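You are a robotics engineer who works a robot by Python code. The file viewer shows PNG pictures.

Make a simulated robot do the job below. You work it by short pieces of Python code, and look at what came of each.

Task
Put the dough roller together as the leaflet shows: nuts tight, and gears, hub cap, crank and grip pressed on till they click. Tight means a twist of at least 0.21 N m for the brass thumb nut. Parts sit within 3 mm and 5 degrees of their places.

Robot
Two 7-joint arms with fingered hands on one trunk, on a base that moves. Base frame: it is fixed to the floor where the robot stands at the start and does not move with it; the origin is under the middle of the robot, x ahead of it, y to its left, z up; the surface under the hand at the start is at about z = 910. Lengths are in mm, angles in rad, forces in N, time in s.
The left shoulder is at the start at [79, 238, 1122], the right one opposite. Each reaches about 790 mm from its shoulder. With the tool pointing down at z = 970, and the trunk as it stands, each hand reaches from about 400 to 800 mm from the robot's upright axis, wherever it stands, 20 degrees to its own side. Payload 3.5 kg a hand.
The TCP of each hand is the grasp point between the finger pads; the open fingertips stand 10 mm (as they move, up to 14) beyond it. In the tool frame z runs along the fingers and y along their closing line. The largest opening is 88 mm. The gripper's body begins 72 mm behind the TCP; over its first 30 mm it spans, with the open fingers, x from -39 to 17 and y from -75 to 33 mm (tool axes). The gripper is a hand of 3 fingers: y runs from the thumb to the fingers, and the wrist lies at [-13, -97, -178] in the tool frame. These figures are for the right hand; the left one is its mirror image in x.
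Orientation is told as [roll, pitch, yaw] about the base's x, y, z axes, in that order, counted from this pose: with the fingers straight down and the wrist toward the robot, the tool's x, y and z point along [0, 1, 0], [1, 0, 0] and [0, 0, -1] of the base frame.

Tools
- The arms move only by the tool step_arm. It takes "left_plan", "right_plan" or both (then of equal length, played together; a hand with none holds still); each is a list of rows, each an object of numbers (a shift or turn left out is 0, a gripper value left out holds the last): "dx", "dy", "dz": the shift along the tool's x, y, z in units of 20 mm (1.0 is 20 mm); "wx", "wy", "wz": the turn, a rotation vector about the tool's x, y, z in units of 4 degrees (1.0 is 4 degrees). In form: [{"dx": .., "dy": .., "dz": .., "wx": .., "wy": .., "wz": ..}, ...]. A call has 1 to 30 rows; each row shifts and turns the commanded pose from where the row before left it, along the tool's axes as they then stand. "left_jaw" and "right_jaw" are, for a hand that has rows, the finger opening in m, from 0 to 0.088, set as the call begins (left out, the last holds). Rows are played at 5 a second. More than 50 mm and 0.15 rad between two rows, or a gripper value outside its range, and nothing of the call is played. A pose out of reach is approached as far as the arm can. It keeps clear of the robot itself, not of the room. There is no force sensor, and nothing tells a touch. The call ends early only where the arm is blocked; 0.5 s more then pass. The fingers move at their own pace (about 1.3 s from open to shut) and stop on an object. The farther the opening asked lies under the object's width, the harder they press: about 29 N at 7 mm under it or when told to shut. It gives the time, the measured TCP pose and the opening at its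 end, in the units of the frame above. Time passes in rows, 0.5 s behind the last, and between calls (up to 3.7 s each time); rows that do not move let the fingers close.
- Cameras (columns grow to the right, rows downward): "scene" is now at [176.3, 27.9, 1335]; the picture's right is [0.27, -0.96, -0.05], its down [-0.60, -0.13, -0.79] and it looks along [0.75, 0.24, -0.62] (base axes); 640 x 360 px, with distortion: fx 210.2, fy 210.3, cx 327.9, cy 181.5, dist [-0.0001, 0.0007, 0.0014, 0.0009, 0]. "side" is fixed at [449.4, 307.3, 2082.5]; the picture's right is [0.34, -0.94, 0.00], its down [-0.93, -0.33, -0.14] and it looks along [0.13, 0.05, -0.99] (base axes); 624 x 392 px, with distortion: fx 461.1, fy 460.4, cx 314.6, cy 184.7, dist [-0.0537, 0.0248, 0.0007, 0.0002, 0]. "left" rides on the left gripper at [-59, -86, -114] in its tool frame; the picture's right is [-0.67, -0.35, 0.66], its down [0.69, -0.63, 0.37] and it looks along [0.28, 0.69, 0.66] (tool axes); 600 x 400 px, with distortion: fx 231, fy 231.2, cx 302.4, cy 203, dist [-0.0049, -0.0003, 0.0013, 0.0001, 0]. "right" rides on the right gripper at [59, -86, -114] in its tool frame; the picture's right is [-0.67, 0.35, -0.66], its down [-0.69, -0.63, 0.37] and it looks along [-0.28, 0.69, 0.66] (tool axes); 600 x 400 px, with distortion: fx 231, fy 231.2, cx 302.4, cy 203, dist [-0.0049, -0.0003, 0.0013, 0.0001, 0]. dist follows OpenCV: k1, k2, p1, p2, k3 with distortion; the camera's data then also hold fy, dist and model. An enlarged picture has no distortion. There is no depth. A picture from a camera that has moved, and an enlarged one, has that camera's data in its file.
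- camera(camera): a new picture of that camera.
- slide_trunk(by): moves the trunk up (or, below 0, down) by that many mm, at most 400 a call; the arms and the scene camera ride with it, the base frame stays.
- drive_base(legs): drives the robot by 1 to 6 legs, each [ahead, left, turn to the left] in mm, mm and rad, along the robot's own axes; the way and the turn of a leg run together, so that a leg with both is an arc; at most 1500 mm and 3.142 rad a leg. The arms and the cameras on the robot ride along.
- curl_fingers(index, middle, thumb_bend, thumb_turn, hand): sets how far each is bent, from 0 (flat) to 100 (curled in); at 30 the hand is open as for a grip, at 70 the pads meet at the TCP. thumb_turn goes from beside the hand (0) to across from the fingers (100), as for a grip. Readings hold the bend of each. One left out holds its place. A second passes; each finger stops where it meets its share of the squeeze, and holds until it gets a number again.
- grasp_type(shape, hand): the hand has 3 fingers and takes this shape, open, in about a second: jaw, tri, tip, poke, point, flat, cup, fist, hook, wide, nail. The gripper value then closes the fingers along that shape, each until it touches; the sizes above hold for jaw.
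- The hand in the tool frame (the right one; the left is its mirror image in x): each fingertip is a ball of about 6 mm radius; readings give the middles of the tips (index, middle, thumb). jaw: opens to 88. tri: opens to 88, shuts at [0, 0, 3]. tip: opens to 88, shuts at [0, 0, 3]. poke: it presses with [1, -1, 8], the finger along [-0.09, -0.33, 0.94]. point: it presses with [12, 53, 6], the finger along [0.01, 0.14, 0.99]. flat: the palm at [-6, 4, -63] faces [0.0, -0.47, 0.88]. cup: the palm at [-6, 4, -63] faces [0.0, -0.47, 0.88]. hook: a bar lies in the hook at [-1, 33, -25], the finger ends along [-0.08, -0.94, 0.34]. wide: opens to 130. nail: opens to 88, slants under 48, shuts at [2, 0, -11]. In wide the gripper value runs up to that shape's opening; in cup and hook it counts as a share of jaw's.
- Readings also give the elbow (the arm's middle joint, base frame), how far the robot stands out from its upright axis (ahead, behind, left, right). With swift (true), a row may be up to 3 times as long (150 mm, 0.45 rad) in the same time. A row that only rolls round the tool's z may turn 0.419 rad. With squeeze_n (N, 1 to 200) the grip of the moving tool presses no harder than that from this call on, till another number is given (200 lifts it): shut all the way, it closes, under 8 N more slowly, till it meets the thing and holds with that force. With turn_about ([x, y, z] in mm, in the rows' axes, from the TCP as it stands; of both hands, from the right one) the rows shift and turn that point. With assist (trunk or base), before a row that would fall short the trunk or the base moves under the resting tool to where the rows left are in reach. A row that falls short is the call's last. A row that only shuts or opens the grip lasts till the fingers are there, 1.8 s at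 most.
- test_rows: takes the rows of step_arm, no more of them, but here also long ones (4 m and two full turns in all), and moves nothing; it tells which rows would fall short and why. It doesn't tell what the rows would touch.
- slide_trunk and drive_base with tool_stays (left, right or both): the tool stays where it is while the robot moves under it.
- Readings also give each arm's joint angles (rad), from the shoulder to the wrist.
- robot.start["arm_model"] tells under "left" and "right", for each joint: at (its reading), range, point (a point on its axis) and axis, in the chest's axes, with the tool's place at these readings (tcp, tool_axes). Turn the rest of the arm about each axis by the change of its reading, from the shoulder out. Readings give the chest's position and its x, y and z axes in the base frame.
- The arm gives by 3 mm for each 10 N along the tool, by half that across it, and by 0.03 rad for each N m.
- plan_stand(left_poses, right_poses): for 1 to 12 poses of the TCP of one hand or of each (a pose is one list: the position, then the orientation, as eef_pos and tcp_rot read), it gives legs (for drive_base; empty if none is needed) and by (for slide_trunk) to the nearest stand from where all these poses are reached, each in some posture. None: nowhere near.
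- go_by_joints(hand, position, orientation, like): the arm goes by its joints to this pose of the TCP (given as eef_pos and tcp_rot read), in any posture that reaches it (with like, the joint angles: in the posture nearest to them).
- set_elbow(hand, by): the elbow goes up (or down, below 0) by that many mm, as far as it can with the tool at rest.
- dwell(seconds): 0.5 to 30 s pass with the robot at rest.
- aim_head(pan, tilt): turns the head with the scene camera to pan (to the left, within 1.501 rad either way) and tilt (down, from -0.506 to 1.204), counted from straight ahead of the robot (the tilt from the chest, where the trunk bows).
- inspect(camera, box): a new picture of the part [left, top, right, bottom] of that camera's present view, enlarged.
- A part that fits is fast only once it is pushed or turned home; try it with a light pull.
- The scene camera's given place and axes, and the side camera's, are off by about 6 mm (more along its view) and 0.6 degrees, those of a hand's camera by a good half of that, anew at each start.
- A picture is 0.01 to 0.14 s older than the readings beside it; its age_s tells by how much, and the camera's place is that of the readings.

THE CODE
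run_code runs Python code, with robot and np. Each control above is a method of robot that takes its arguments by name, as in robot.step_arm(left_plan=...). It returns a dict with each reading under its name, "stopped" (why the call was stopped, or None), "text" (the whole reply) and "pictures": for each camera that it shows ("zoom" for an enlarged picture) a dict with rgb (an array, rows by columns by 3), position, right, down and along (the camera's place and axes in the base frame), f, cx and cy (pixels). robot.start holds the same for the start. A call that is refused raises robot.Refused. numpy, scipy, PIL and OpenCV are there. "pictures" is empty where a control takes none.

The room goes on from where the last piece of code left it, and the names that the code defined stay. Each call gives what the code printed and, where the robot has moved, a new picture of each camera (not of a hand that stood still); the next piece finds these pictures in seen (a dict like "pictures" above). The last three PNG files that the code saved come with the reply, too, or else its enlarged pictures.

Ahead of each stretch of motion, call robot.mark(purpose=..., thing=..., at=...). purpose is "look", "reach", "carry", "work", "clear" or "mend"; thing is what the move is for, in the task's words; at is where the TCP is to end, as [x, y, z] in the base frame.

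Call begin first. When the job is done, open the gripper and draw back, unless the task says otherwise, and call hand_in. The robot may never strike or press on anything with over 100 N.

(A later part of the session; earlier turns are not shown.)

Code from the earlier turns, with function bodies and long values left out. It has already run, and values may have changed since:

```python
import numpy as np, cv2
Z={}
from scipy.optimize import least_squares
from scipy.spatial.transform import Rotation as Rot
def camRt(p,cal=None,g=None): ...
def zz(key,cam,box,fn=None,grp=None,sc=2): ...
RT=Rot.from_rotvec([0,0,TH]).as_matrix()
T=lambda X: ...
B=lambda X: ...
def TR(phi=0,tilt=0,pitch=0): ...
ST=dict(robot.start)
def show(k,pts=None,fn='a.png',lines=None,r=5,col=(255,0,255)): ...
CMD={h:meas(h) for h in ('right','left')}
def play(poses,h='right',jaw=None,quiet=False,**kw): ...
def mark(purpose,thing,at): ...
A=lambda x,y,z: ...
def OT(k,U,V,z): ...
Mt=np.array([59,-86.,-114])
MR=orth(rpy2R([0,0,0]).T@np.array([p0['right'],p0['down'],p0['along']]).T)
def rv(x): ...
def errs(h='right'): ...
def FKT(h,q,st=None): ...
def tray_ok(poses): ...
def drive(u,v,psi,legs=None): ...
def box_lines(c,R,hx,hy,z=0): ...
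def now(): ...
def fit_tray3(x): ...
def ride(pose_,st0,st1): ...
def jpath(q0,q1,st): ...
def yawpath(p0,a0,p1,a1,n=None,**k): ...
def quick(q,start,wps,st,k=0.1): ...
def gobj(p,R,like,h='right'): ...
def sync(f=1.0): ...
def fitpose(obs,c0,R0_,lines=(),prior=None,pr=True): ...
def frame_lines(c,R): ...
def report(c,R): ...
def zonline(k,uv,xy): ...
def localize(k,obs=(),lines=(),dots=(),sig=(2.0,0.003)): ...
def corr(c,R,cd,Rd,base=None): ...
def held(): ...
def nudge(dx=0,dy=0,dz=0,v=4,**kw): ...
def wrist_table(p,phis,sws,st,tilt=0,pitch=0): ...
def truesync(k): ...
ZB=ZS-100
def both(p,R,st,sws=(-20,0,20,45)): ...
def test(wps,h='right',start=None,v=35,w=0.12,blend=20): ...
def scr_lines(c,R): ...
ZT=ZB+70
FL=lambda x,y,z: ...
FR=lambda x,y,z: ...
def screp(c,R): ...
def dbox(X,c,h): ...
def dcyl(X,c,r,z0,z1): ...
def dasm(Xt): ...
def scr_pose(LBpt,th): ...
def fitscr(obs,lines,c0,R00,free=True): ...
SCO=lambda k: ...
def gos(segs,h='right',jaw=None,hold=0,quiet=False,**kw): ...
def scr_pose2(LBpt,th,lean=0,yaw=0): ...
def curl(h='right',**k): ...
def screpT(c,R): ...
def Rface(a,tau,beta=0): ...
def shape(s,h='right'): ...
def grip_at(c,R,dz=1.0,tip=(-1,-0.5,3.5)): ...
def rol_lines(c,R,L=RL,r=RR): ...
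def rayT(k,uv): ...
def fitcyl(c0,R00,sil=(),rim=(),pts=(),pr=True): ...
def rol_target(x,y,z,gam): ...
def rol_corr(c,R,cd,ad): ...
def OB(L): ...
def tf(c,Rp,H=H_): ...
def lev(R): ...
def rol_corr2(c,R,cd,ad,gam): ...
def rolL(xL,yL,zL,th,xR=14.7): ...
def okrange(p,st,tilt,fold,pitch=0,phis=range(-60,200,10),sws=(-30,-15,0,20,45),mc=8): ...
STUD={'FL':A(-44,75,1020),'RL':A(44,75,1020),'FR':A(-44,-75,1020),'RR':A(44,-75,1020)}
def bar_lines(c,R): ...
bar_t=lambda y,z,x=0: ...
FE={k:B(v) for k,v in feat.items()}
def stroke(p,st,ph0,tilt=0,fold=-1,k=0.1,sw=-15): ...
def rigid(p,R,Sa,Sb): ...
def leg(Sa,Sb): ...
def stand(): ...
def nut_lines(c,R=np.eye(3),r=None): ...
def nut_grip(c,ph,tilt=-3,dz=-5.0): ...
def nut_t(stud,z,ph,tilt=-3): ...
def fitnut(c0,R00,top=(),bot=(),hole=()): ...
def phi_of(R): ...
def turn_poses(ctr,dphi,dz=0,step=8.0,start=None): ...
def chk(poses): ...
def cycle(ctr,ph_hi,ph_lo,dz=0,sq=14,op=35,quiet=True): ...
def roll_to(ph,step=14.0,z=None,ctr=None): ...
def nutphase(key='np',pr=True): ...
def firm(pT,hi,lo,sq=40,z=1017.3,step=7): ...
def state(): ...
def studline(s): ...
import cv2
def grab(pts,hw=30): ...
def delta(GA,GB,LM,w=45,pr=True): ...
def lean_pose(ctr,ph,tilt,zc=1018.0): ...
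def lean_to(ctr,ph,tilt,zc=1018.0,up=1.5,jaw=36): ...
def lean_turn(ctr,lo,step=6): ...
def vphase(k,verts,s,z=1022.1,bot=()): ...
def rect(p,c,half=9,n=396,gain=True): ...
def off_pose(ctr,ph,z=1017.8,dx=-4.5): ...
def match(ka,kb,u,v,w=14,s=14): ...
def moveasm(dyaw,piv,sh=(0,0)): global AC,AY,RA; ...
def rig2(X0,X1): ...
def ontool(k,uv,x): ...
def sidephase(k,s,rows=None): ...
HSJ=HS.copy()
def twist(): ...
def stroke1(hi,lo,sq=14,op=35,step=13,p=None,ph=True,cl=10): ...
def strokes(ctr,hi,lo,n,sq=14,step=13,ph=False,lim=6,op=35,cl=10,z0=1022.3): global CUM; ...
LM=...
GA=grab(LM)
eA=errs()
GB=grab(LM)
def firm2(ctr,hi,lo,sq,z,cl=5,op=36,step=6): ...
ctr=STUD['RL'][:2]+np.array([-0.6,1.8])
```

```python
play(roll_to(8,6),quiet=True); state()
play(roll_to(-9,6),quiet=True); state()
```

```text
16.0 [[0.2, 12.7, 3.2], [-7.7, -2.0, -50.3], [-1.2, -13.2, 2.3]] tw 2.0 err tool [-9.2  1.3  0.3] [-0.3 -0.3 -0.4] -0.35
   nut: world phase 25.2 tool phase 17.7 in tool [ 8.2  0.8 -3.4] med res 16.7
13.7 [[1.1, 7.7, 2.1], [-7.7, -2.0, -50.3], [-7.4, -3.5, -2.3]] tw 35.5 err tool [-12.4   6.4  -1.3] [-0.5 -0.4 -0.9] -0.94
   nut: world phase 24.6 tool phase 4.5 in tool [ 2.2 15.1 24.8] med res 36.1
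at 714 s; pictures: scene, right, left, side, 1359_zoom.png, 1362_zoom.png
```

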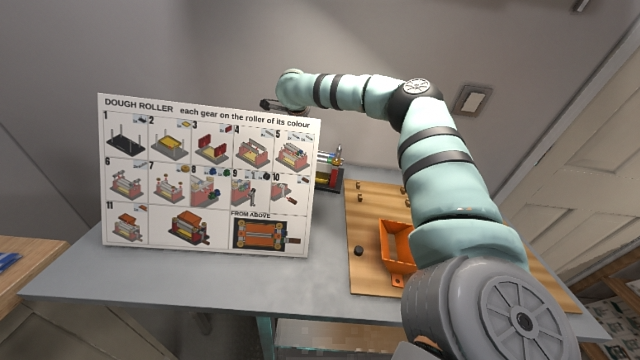

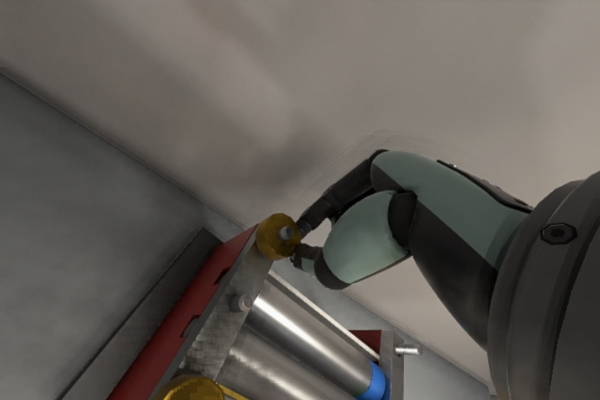

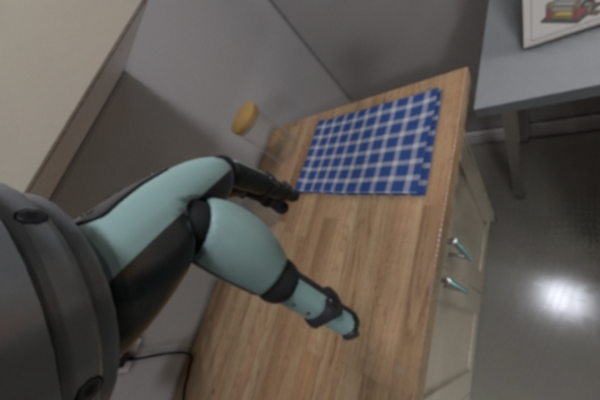

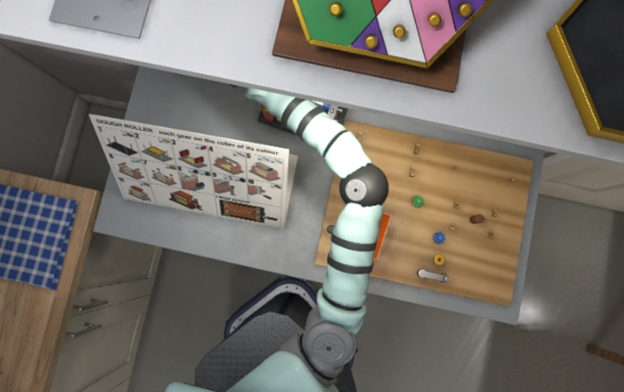

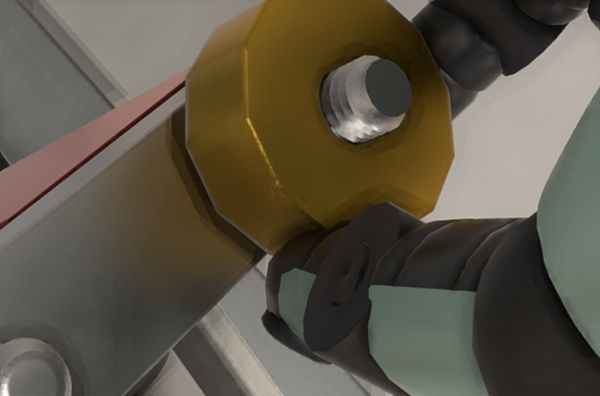

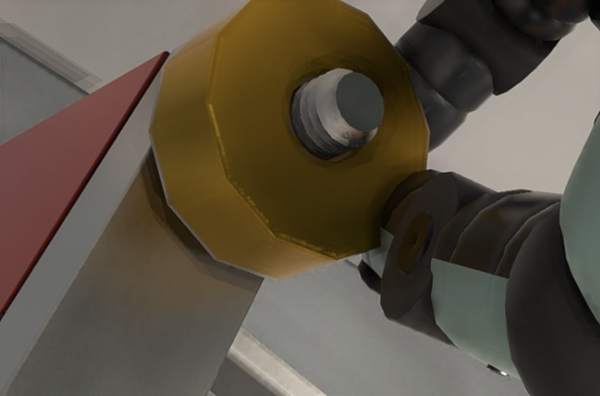

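```python
play([CMD['right']]*3,jaw=36,squeeze_n=5,quiet=True); state()
ctr=STUD['RL'][:2]+np.array([-0.2,1.8]); p_=np.r_[ctr,1016.8]
ps=[(p_,TR(-2,0))]+[(p_,TR(a,0)) for a in (15,33,51,68,77)]
chk(ps); play(ps,quiet=True); state()
shape('jaw'); HS=HSJ
zz('h','right',[100,20,400,300]); show('h',FE,'a.png')
```

```text
37.7 [[-0.2, 24.3, 3.7], [-7.3, -3.2, -40.4], [0.6, -24.9, 3.9]] tw -1.5 err tool [-3.2  0.8 -3.7] [-0.2 -0.3 -0.5] -0.42
   nut: world phase 25.3 tool phase 4.8 in tool [ 2.2  1.1 -1.5] med res 1.2
every row is in reach | clr 8 e 0.0 [1.48, 1.35, -1.21, 0.82, 2.48, -1.35, -0.36]
37.7 [[-0.2, 24.3, 3.7], [-7.3, -3.2, -40.4], [0.6, -24.9, 3.9]] tw -1.5 err tool [-0.2 -2.1 -2.8] [ 0.1 -0.3 -0.5] -0.53
   nut: world phase 25.6 tool phase 9.1 in tool [ 0.3  3.9 -2.4] med res 1.3
719.3 jaw [32.0, 35.0, 35.0, 98.0] [[4.8, 48.6, 1.9], [-8.9, 45.7, 3.5], [-0.1, -50.1, 0.5]] 77.9 None
at 720 s; pictures: scene, right, left, side, a.png
```

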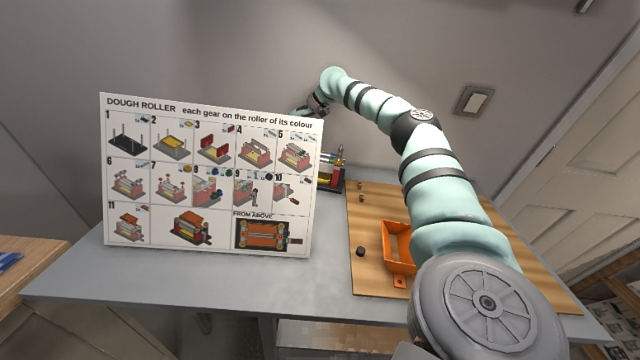

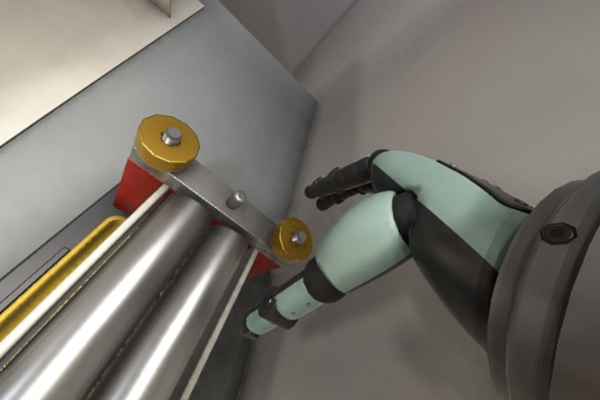

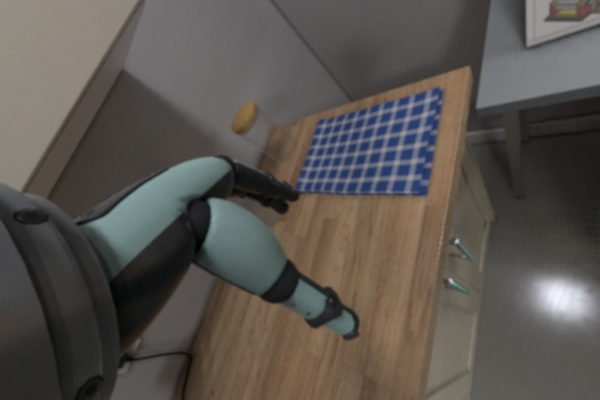

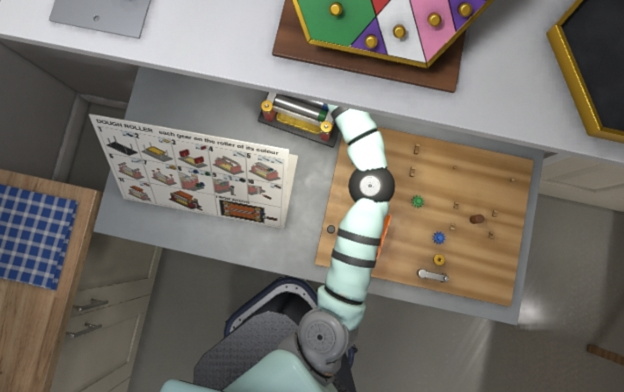

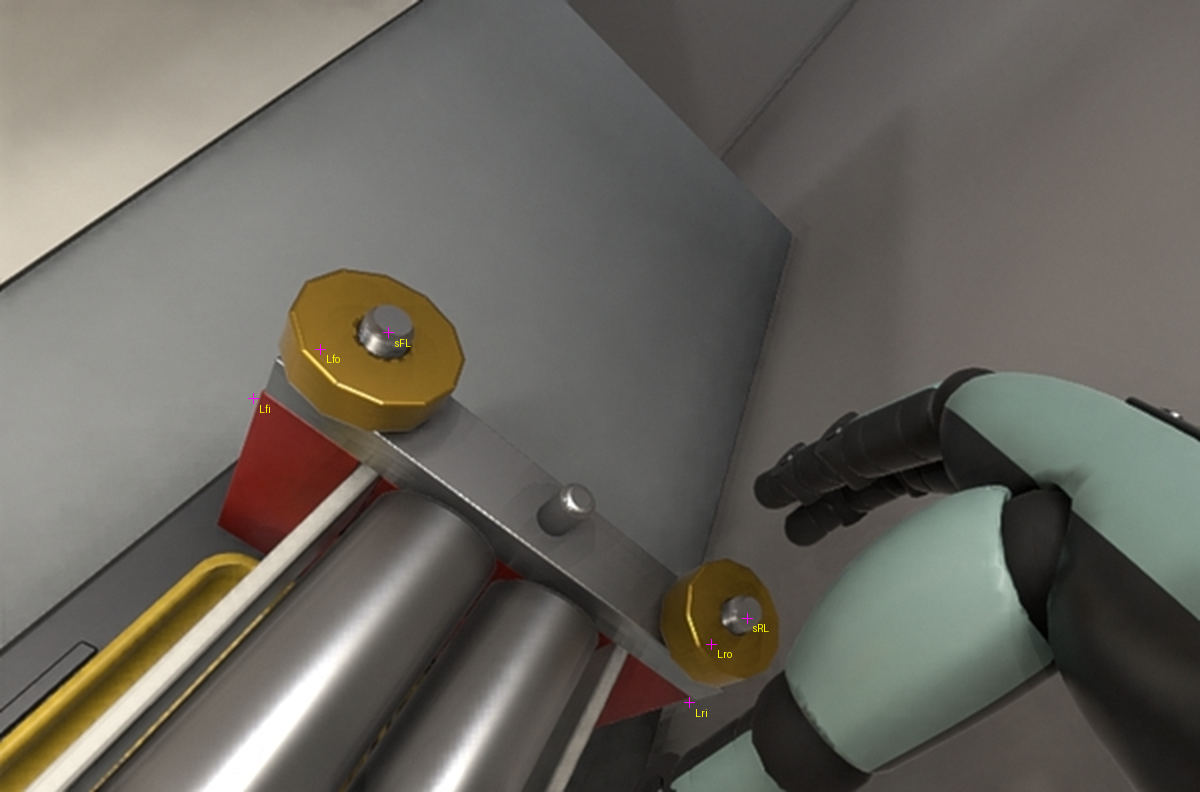

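```python
localize('h',[('h',(392,320),T(FE['sFL'])),('h',(263,391),T(FE['Lfi'])),('h',(218,524),T(FE['Lfi'])-[0,0,70]),('h',(577,496),A(0.3,75.1,1019.6)),('h',(744,612),T(FE['sRL']))])
LM3=[T(FE['sFL']),T(FE['Lfi']),T(FE['Lfi'])-[0,0,70],A(0.3,75.1,1019.6),T(FE['sRL'])]+[OT('h',u,v,z) for u,v,z in [(793,236,910),(97,650,ZB),(345,270,1022),(465,358,1022),(380,403,1022),(688,697,ZT),(218,553,942)]]
print(np.array(LM3).round(0).tolist())
def snap(LM3):
    f=robot.camera(camera='right')['pictures']['right']; f=dict(f,cam='right',sc=1); R,t=camRt(f,None,np.zeros(6)); S=dict(R=R,t=t,z={},cmd=CMD['right'])
    for i,X in enumerate(LM3):
        c=(B(X)-t)@R
        if c[2]<20: continue
        u,v=c[0]/c[2]*231+302.4,c[1]/c[2]*231+203
        if not(14<u<586 and 14<v<386): continue
        u0=int(np.clip(u-45,0,510)); v0=int(np.clip(v-30,0,340))
        p=robot.inspect(camera='right',box=[u0,v0,u0+90,v0+60])['pictures']['zoom']; S['z'][i]=(cv2.cvtColor(p['rgb'],cv2.COLOR_RGB2GRAY).astype(np.float32),np.array([[p['f'],0,p['cx']],[0,p['f'],p['cy']],[0,0,1.]]))
    return S
def setpose(S,k):
    S['Re'],S['te']=camRt(Z[k])
def follow(SA,SB,LM3,w=32,s=40,pr=True):
    RA_,tA=SA['Re'],SA['te']; RB=SB['R']@SA['R'].T@RA_; tB=SB['t']+(tA-SA['t'])
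    for it in range(2):
        X=[];UV=[]
        for i in SA['z']:
            if i not in SB['z']: continue
            (ga,Ka),(gb,Kb)=SA['z'][i],SB['z'][i]; Xb=B(LM3[i]); n=np.array([0,0,1.]); d=n@(Xb-tA)
            H=Kb@RB.T@(np.eye(3)+np.outer(tA-tB,n)/d)@RA_@np.linalg.inv(Ka); wa=cv2.warpPerspective(ga,H,(600,396),flags=cv2.INTER_LINEAR,borderValue=-1e4)
            c=Kb@RB.T@(Xb-tB); x0,y0=c[:2]/c[2]; xi,yi=int(round(x0)),int(round(y0))
            if not(w<=xi<600-w and w<=yi<396-w): continue
            tp=wa[yi-w:yi+w+1,xi-w:xi+w+1]
            if tp.min()<0: continue
            ya,xa=max(0,yi-w-s),max(0,xi-w-s); m=cv2.matchTemplate(gb[ya:yi+w+s+1,xa:xi+w+s+1],tp,cv2.TM_CCOEFF_NORMED); j,i2=np.unravel_index(m.argmax(),m.shape)
            if m.max()<0.8 or not(0<i2<m.shape[1]-1 and 0<j<m.shape[0]-1): continue
            sx=(m[j,i2-1]-m[j,i2+1])/(2*(m[j,i2-1]-2*m[j,i2]+m[j,i2+1])); sy=(m[j-1,i2]-m[j+1,i2])/(2*(m[j-1,i2]-2*m[j,i2]+m[j+1,i2]))
            u=x0+(xa+i2+sx+w-xi); v=y0+(ya+j+sy+w-yi); X.append(Xb); UV.append([(u-Kb[0,2])/Kb[0,0],(v-Kb[1,2])/Kb[0,0]])
        X=np.array(X);UV=np.array(UV)
        def f(x):
            q=(X-tB-x[:3])@(Rot.from_rotvec(np.radians(x[3:])).as_matrix()@RB); return ((q[:,:2]/q[:,2:]-UV)*1500).ravel()
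        r=least_squares(f,np.zeros(6),loss='soft_l1',f_scale=0.7); tB=tB+r.x[:3]; RB=Rot.from_rotvec(np.radians(r.x[3:])).as_matrix()@RB
    SB['Re'],SB['te']=RB,tB; sd=np.sqrt(np.diag(np.linalg.inv(r.jac.T@r.jac)))
    return len(X),sd[5],np.sqrt(np.mean(r.fun**2))
def toolerr(S):
    Rt_=RT.T@S['Re']@MR.T; p=T(S['te'])-Rt_@Mt; pc,Rc=S['cmd']; return p-pc,np.degrees(Rot.from_matrix(Rt_@Rc.T).as_rotvec())
TRK=[snap(LM3)]; setpose(TRK[0],'h'); print(len(TRK[0]['z']),toolerr(TRK[0]))
def tick(note=''):
    S=snap(LM3); q=follow(TRK[-1],S,LM3); TRK.append(S); e=toolerr(S); e0=toolerr(TRK[0])
    print(note,'phi',round(phi_of(S['cmd'][1])),'shift(tool)',(S['cmd'][1].T@(e[0]-e0[0])).round(1).tolist(),'dyaw',round(e[1][2]-e0[1][2],2),'tilt',(e[1][:2]-e0[1][:2]).round(2).tolist(),'n,sd,rms',q[0],round(q[1],2),round(q[2],1),ST['right_fingertips']); nutphase()
tick('same')
```

```text
loc [ 0.7 -2.6  0.4] [-0.04, 0.09, 0.14] res [ 2.  3. -2. -2. -0. -1. -3.  3.  3. -4.]
[[785.0, 434.0, 1028.0], [772.0, 427.0, 998.0], [772.0, 427.0, 928.0], [829.0, 429.0, 1020.0], [872.0, 423.0, 1028.0], [927.0, 816.0, 910.0], [770.0, 390.0, 928.0], [773.0, 443.0, 1022.0], [797.0, 442.0, 1022.0], [790.0, 422.0, 1022.0], [881.0, 411.0, 998.0], [778.0, 415.0, 942.0]]
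12 (array([ 4.1, -4.5,  0.5]), array([ 0.3, -0.1, -0.7]))
same phi 77 shift(tool) [-0.0, 0.0, 0.0] dyaw -0.0 tilt [-0.0, 0.0] n,sd,rms 12 0.03 0.0 [[4.8, 48.6, 1.9], [-8.9, 45.7, 3.5], [-0.1, -50.1, 0.5]]
   nut: world phase 25.7 tool phase 9.1 in tool [ 1.3  2.3 -3.3] med res 1.2
at 720 s; pictures: 1398_zoom.png, 1399_zoom.png, 1400_zoom.png
```

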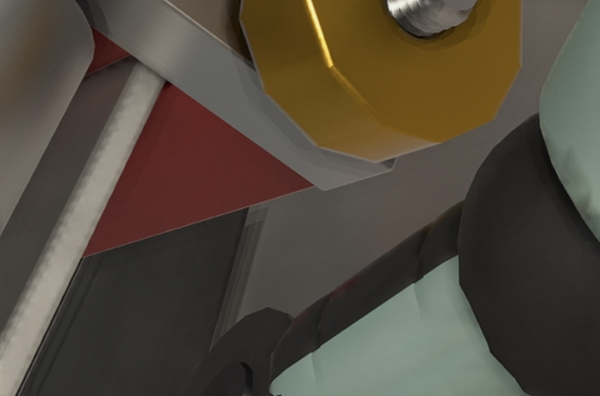

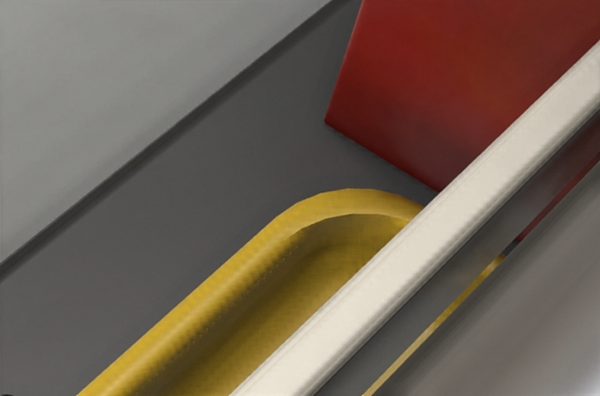

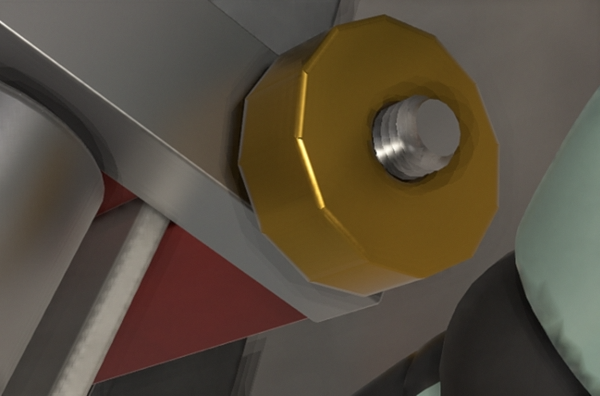

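```python
p,R=CMD['right']; p=p+R[:,0]*2.0-[0,0,0.6]
play([(p,R)]*5,jaw=34,squeeze_n=40,quiet=True); tick('open')
TRK=[TRK[-1]]
play([(p,R)]*3,jaw=0,quiet=True); tick('grip')
for a in (71,65,59,53):
    play([(p,TR(a,0))],quiet=True); tick()
    t_=np.array(ST['right_fingertips'])
    if t_[0,0]>10.5 or t_[2,1]>-12: print('stop'); break
```

```text
open phi 77 shift(tool) [0.8, -1.5, -1.1] dyaw -0.05 tilt [0.07, -0.03] n,sd,rms 11 0.04 0.4 [[4.7, 23.1, 3.0], [-9.3, 23.5, 2.4], [0.6, -23.9, 1.7]]
   nut: world phase 26.3 tool phase 9.9 in tool [-1.4  3.8 -2.8] med res 1.1
grip phi 77 shift(tool) [-0.5, 0.1, 0.2] dyaw -0.01 tilt [0.05, 0.02] n,sd,rms 11 0.04 0.5 [[8.3, 15.6, 3.1], [-8.5, 17.3, 3.9], [1.0, -13.8, 1.9]]
   nut: world phase 26.1 tool phase 9.8 in tool [-1.   3.9 -2.7] med res 2.9
 phi 71 shift(tool) [0.3, 0.1, 0.0] dyaw 0.01 tilt [-0.04, -0.07] n,sd,rms 12 0.04 6.4 [[8.3, 15.6, 3.1], [-8.5, 17.3, 3.9], [-0.5, -15.1, 1.9]]
   nut: world phase 26.0 tool phase 15.5 in tool [-1.5  3.8 -2.6] med res 1.9
 phi 65 shift(tool) [2.7, 0.8, -0.1] dyaw 0.31 tilt [-0.11, 0.07] n,sd,rms 11 0.04 3.1 [[5.0, 16.4, 2.8], [-8.5, 17.3, 3.9], [-2.3, -15.0, 2.2]]
   nut: world phase 25.3 tool phase 20.5 in tool [-3.8  2.9 -2.4] med res 1.0
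 phi 59 shift(tool) [3.3, 0.7, -0.2] dyaw 0.7 tilt [-0.04, -0.13] n,sd,rms 10 0.03 0.4 [[4.6, 14.7, 3.2], [-8.5, 17.3, 3.9], [-4.4, -16.4, 2.2]]
   nut: world phase 23.9 tool phase 24.7 in tool [-4.   2.7 -2.4] med res 1.1
 phi 53 shift(tool) [3.8, 0.3, -0.2] dyaw 1.0 tilt [-0.02, -0.02] n,sd,rms 11 0.03 0.7 [[4.6, 14.7, 3.2], [-8.5, 17.3, 3.9], [-3.9, -15.2, 1.4]]
   nut: world phase 19.6 tool phase 26.4 in tool [-4.3  2.9 -2.5] med res 1.4
at 725 s; pictures: scene, right, side, 1488_zoom.png, 1489_zoom.png, 1490_zoom.png
```

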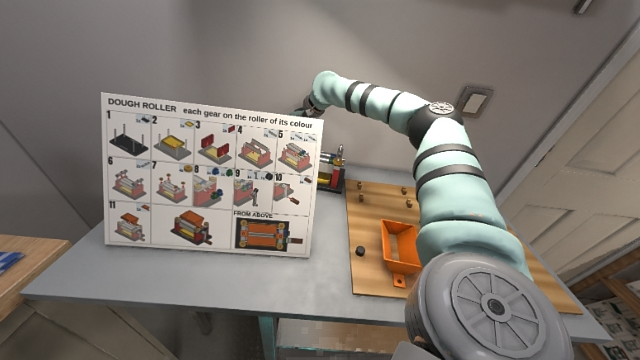

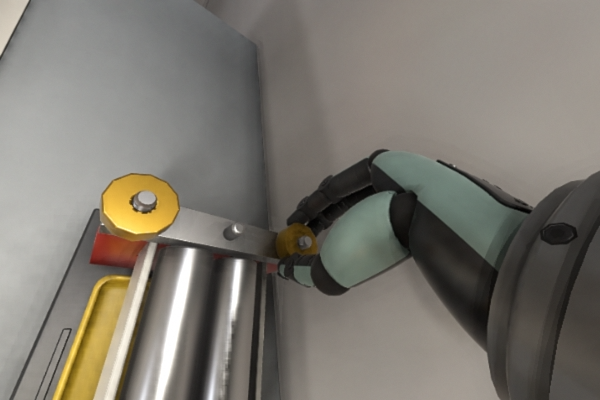

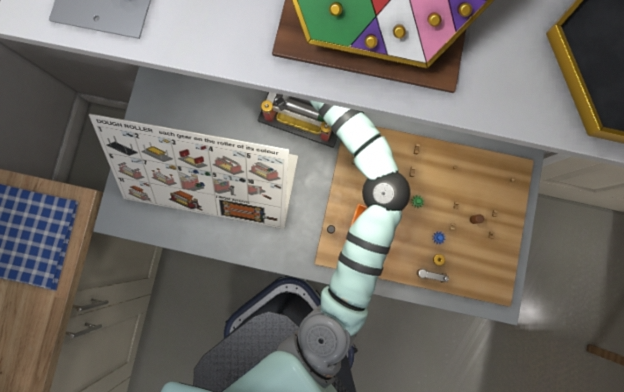

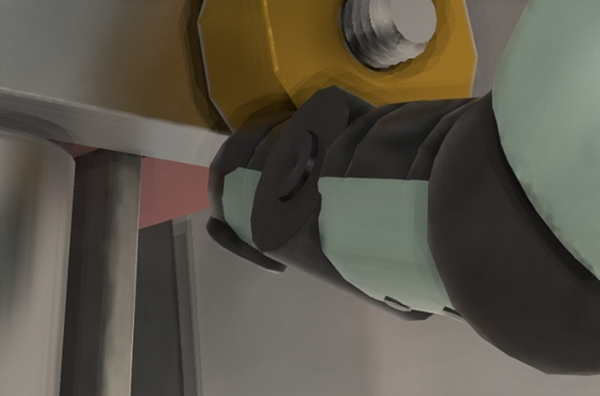

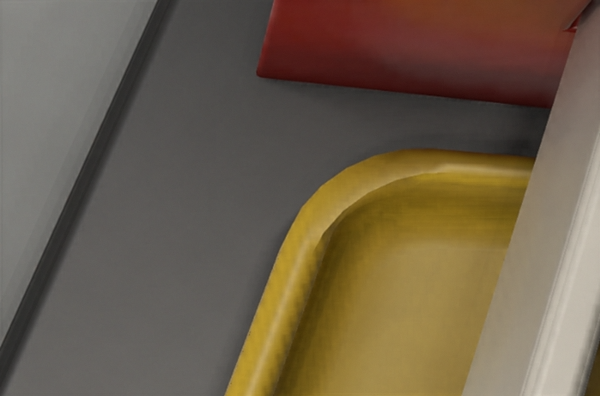

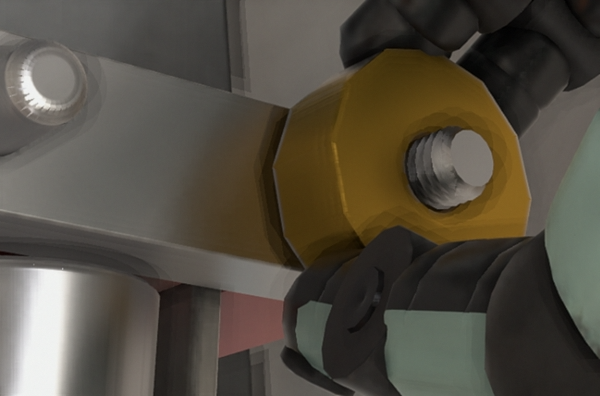

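```python
for a in (47,41):
    play([(p,TR(a,0))],quiet=True); tick()
    t_=np.array(ST['right_fingertips'])
    if t_[0,0]>10.5 or t_[2,1]>-12: print('stop'); break
```

```text
phi 47 shift(tool) [4.0, 0.2, -0.2] dyaw 1.17 tilt [-0.06, -0.37] n,sd,rms 12 0.03 3.8 [[4.6, 14.7, 3.2], [-8.5, 17.3, 3.9], [-3.1, -16.3, 1.9]]
   nut: world phase 15.5 tool phase 27.9 in tool [-4.3  2.9 -2.3] med res 1.2
 phi 41 shift(tool) [7.2, 6.5, 2.6] dyaw 0.96 tilt [0.17, 0.17] n,sd,rms 5 0.15 4.2 [[4.4, 8.6, 1.2], [-8.4, 11.8, 2.7], [10.6, 11.9, -9.1]]
   nut: world phase 26.1 tool phase 15.1 in tool [-24.5  22.   35.3] med res 8.3
stop
at 729 s; pictures: scene, right, side, 1517_zoom.png, 1518_zoom.png, 1519_zoom.png
```

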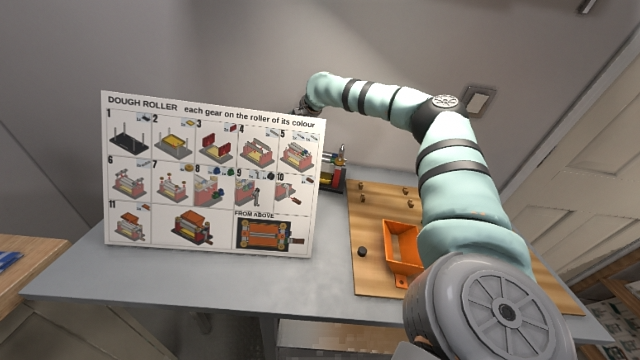

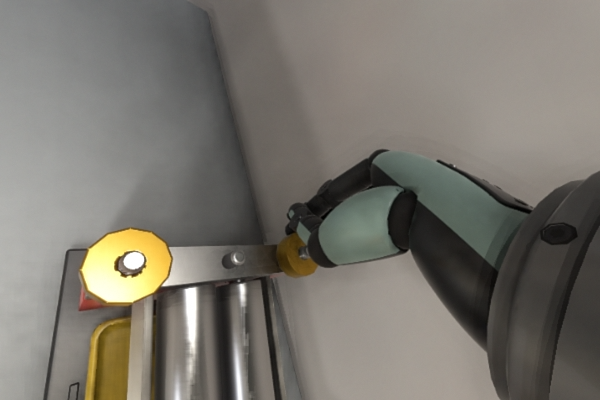

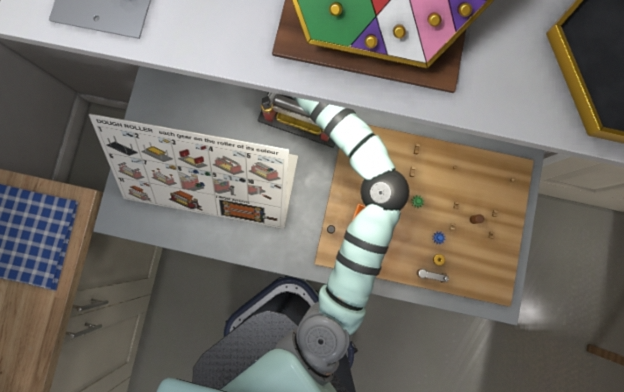

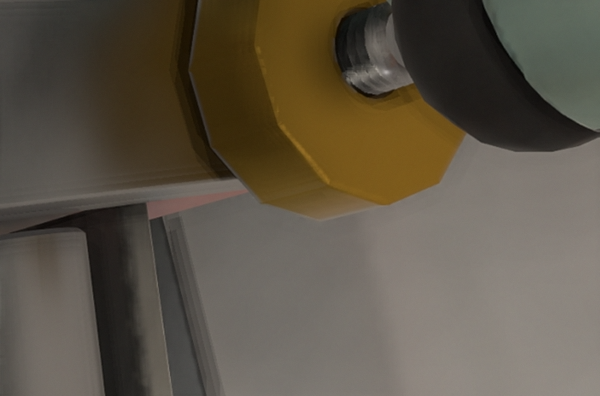

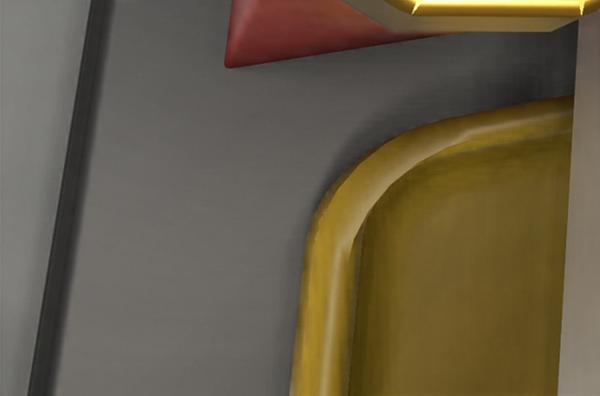

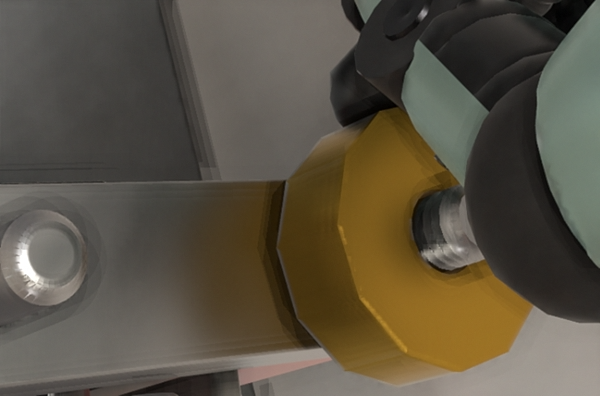

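```python
p,R=CMD['right']; p2=p+np.array([-2,1,24.]); R2_=TR(53,0)
mark('clear','brass nut (rear left)',p2)
play([(p+np.array([0,6,5.]),R),(p+np.array([-1,6,15.]),TR(47,0)),(p2,R2_)],squeeze_n=5,quiet=True)
play([CMD['right']]*3,jaw=36)
print(ST['right_fingertips'])
zz('h','right',[60,130,360,330]); show('h',FE,'a.png')
zz('g2','right',[240,220,315,270]); show('g2',FE,'b.png')
zz('s','side',[250,80,360,150]); show('s',FE,'c.png')
```

```text
t=732.2 right cmd [ 867.9  425.9 1040.2] err [ 1.3 -1.5  2.1] [0.18, -0.18, -0.36] eeferr [ 0.7 -3.6  2. ] w 34.0 elb [ 611.  137. 1215.] q [1.74, 1.5, -1.58, 1.14, 2.21, -1.08, 0.21] 
[[5.2, 24.6, 3.0], [-8.9, 23.7, 3.2], [0.3, -24.1, 3.5]]
at 732 s; pictures: scene, right, left, side, a.png, b.png, c.png
```

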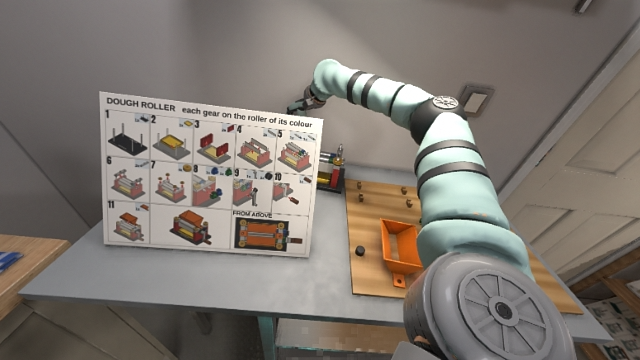

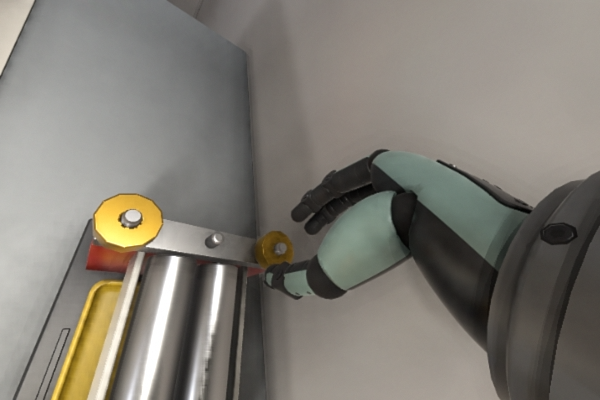

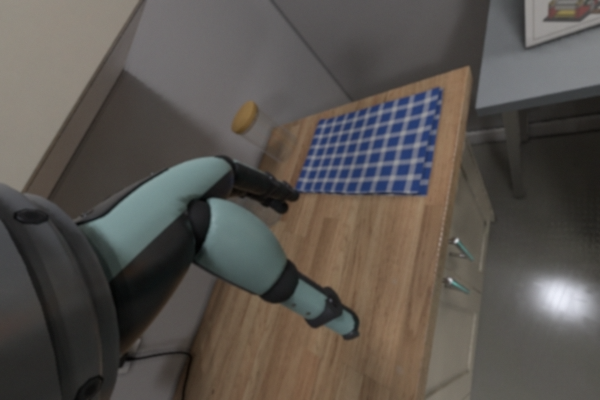

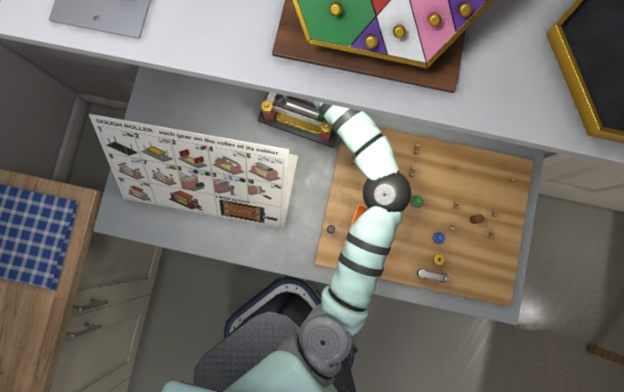

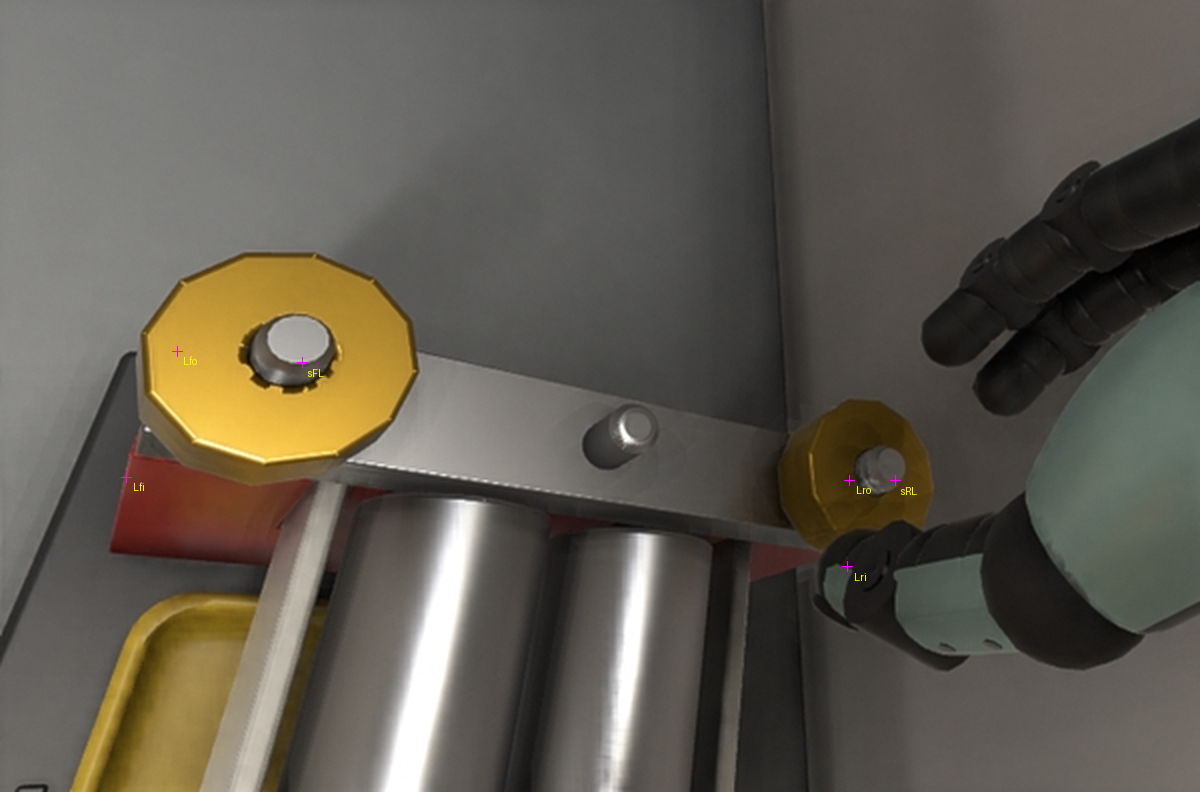

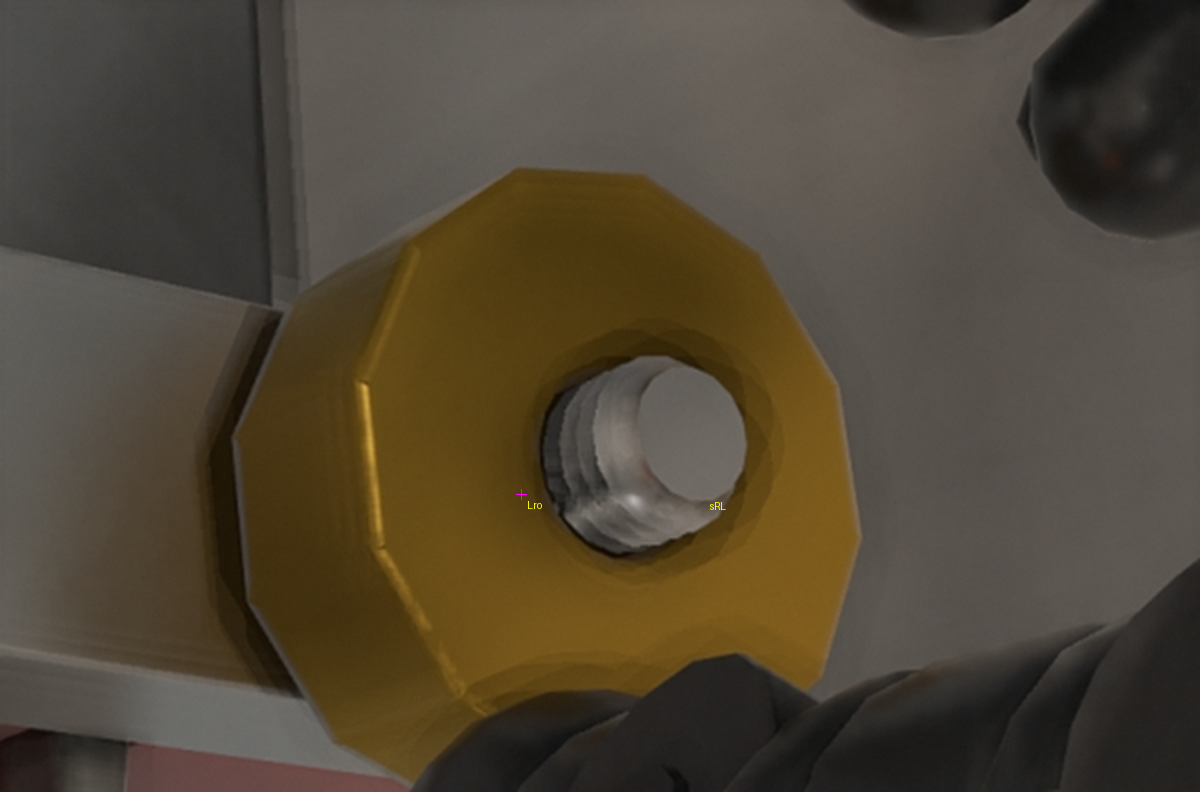

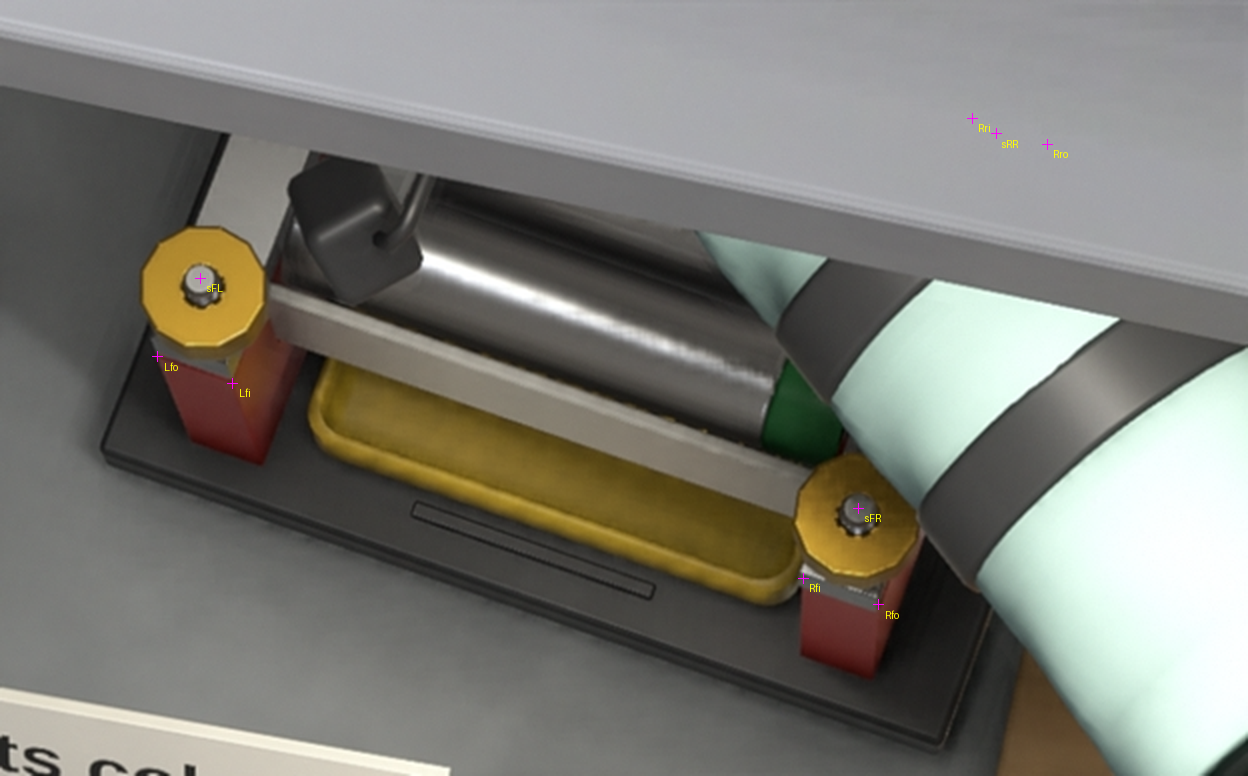

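```python
S=snap(LM3); print(follow(TRK[5],S,LM3,s=60)); e=toolerr(S); e0=toolerr(TRK[0]); print('free at 53: shift',(S['cmd'][1].T@(e[0]-e0[0])).round(1),'dyaw',round(e[1][2]-e0[1][2],2))
vphase('g2',[(517,169),(412,247),(364,381),(380,548),(461,695),(643,175),(758,253),(838,386),(860,538),(817,684)],'RL',bot=[(290,308),(234,440),(249,601),(335,742)])
Z['s2']=Z['s']; sidephase('s','FL'); sidephase('s','FR')
```

```text
(10, np.float64(0.03163500479159734), np.float64(2.931028431832164))
free at 53: shift [-0.5 -0.1 -0.6] dyaw 0.2
g2 phase 17.3 c [-1.1  2.4  1.2] rms 3.0
s FL phase 26.3 rel 3.9 [-0.2, 0.15] -43.7
s FR phase 19.3 rel 26.9 [-0.1, 0.22] -22.9
at 732 s; pictures: 1538_zoom.png, 1539_zoom.png, 1540_zoom.png
```

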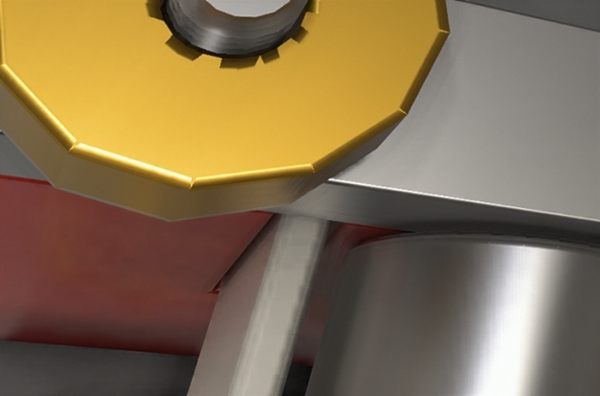

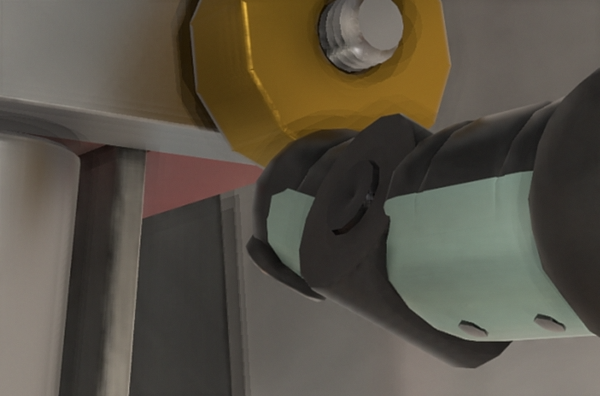

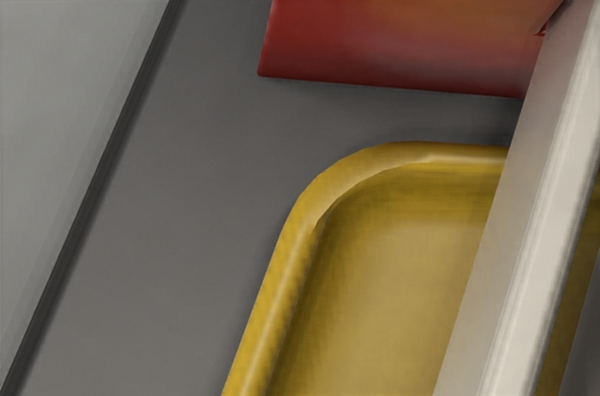

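```python
vphase('h3',[(262,128),(383,136),(491,188),(568,268),(593,358),(562,435),(472,491),(354,498),(231,452),(139,362),(110,261),(161,172)],'FL')
zz('h4','right',[85,185,175,260]); show('h4',FE,'a.png')
vphase('h',[(246,253),(316,254),(375,277),(412,321),(418,372),(388,421),(332,455),(262,463),(196,441),(151,392),(141,334),(180,281)],'FL')
def edgedir(k,a,b,z): d=OT(k,*b,z)-OT(k,*a,z); return round(np.degrees(np.arctan2(d[1],d[0])),2)
print(edgedir('h3',(358,560),(715,790),1009.6), edgedir('h',(350,463),(780,528),1009.6))
```

```text
h3 phase 23.5 c [-0.1  0.6 -0.9] rms 1.6
h phase 26.2 c [-0.8  2.8  0.5] rms 2.0
-8.18 -7.87
at 732 s; pictures: a.png
```

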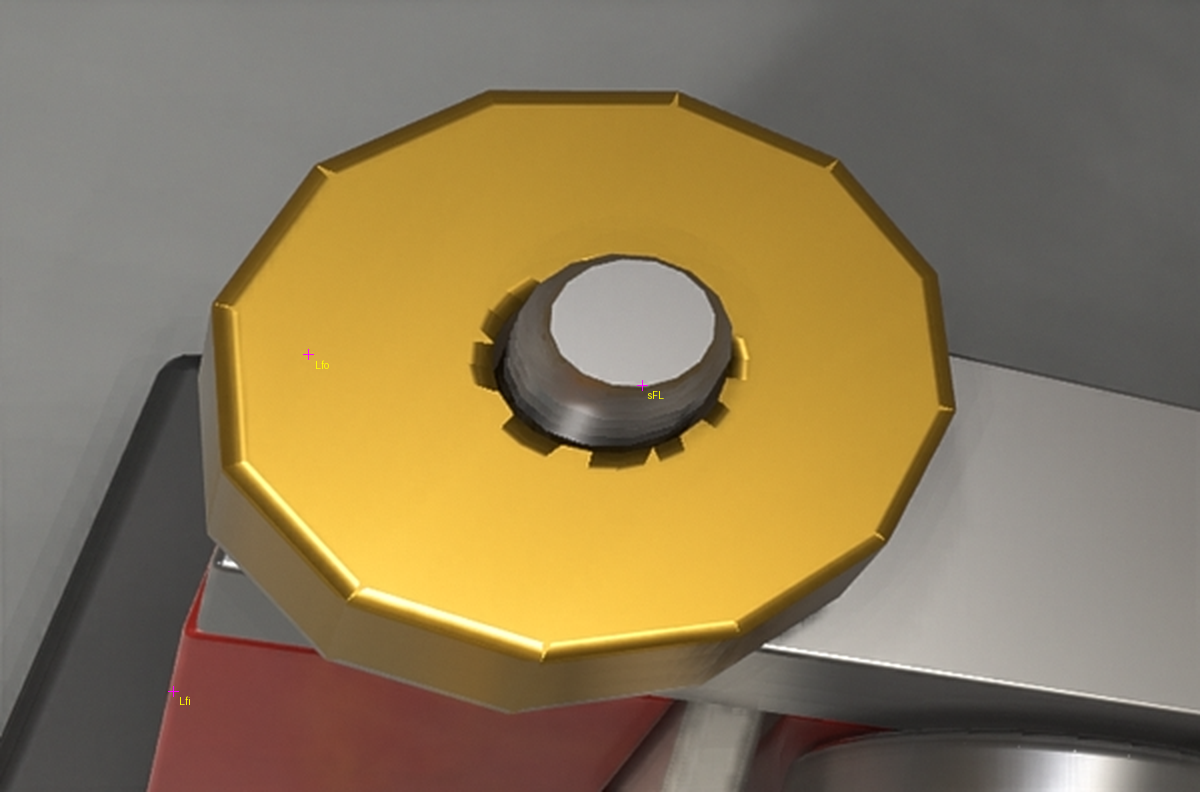

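```python
def trkphase(S,s,idx=(0,7,8,9)):
    c0=np.r_[STUD[s][:2],1022.1]; th=np.radians(np.arange(0,360,2.0))
    def prof(x):
        a=(np.degrees(th)-x[2])%30-15; r=13.7*np.cos(np.radians(15))/np.cos(np.radians(a)); out=np.full((len(idx),len(th)),np.nan)
        for n,i in enumerate(idx):
            if i not in S['z']: continue
            g,K=S['z'][i]; v=[]
            for dr in (-0.25,0.25):
                X=np.c_[c0[0]+x[0]+(r+dr)*np.cos(th),c0[1]+x[1]+(r+dr)*np.sin(th),np.full(len(th),c0[2])]@RT.T+B([0,0,0]); q=(X-S['te'])@S['Re']@K.T; uv=(q[:,:2]/q[:,2:]).astype(np.float32)
                v.append(cv2.remap(g,uv[:,:1],uv[:,1:],cv2.INTER_LINEAR,borderValue=np.nan).ravel())
            out[n]=np.abs(v[0]-v[1])
        return -np.nanmean(out)
    from scipy.optimize import minimize
    b=min((minimize(prof,[0,0,a],method='Nelder-Mead',options=dict(initial_simplex=[[0,0,a],[.4,0,a],[0,.4,a],[0,0,a+2]],xatol=0.02,fatol=0.01)) for a in (21,24,27)),key=lambda s:s.fun)
    return round(b.x[2],1),b.x[:2].round(2).tolist(),round(b.fun,1)
for S_ in TRK+[S]: print(round(phi_of(S_['cmd'][1])),trkphase(S_,'FL'))
```

```text
77 (np.float64(26.2), [-0.41, 0.09], np.float64(-42.3))
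77 (np.float64(26.1), [-0.41, 0.07], np.float64(-43.0))
71 (np.float64(26.3), [-0.43, 0.07], np.float64(-38.9))
65 (np.float64(26.4), [-0.88, -0.37], np.float64(-58.8))
59 (np.float64(26.7), [-0.91, -0.32], np.float64(-68.1))
53 (np.float64(26.4), [-0.9, -0.36], np.float64(-68.9))
47 (np.float64(26.4), [-0.91, -0.33], np.float64(-78.2))
41 (np.float64(26.6), [-0.15, -0.74], np.float64(-76.0))
53 (np.float64(26.4), [-0.92, -0.36], np.float64(-90.4))
at 732 s; pictures: none, as the robot has not moved
```

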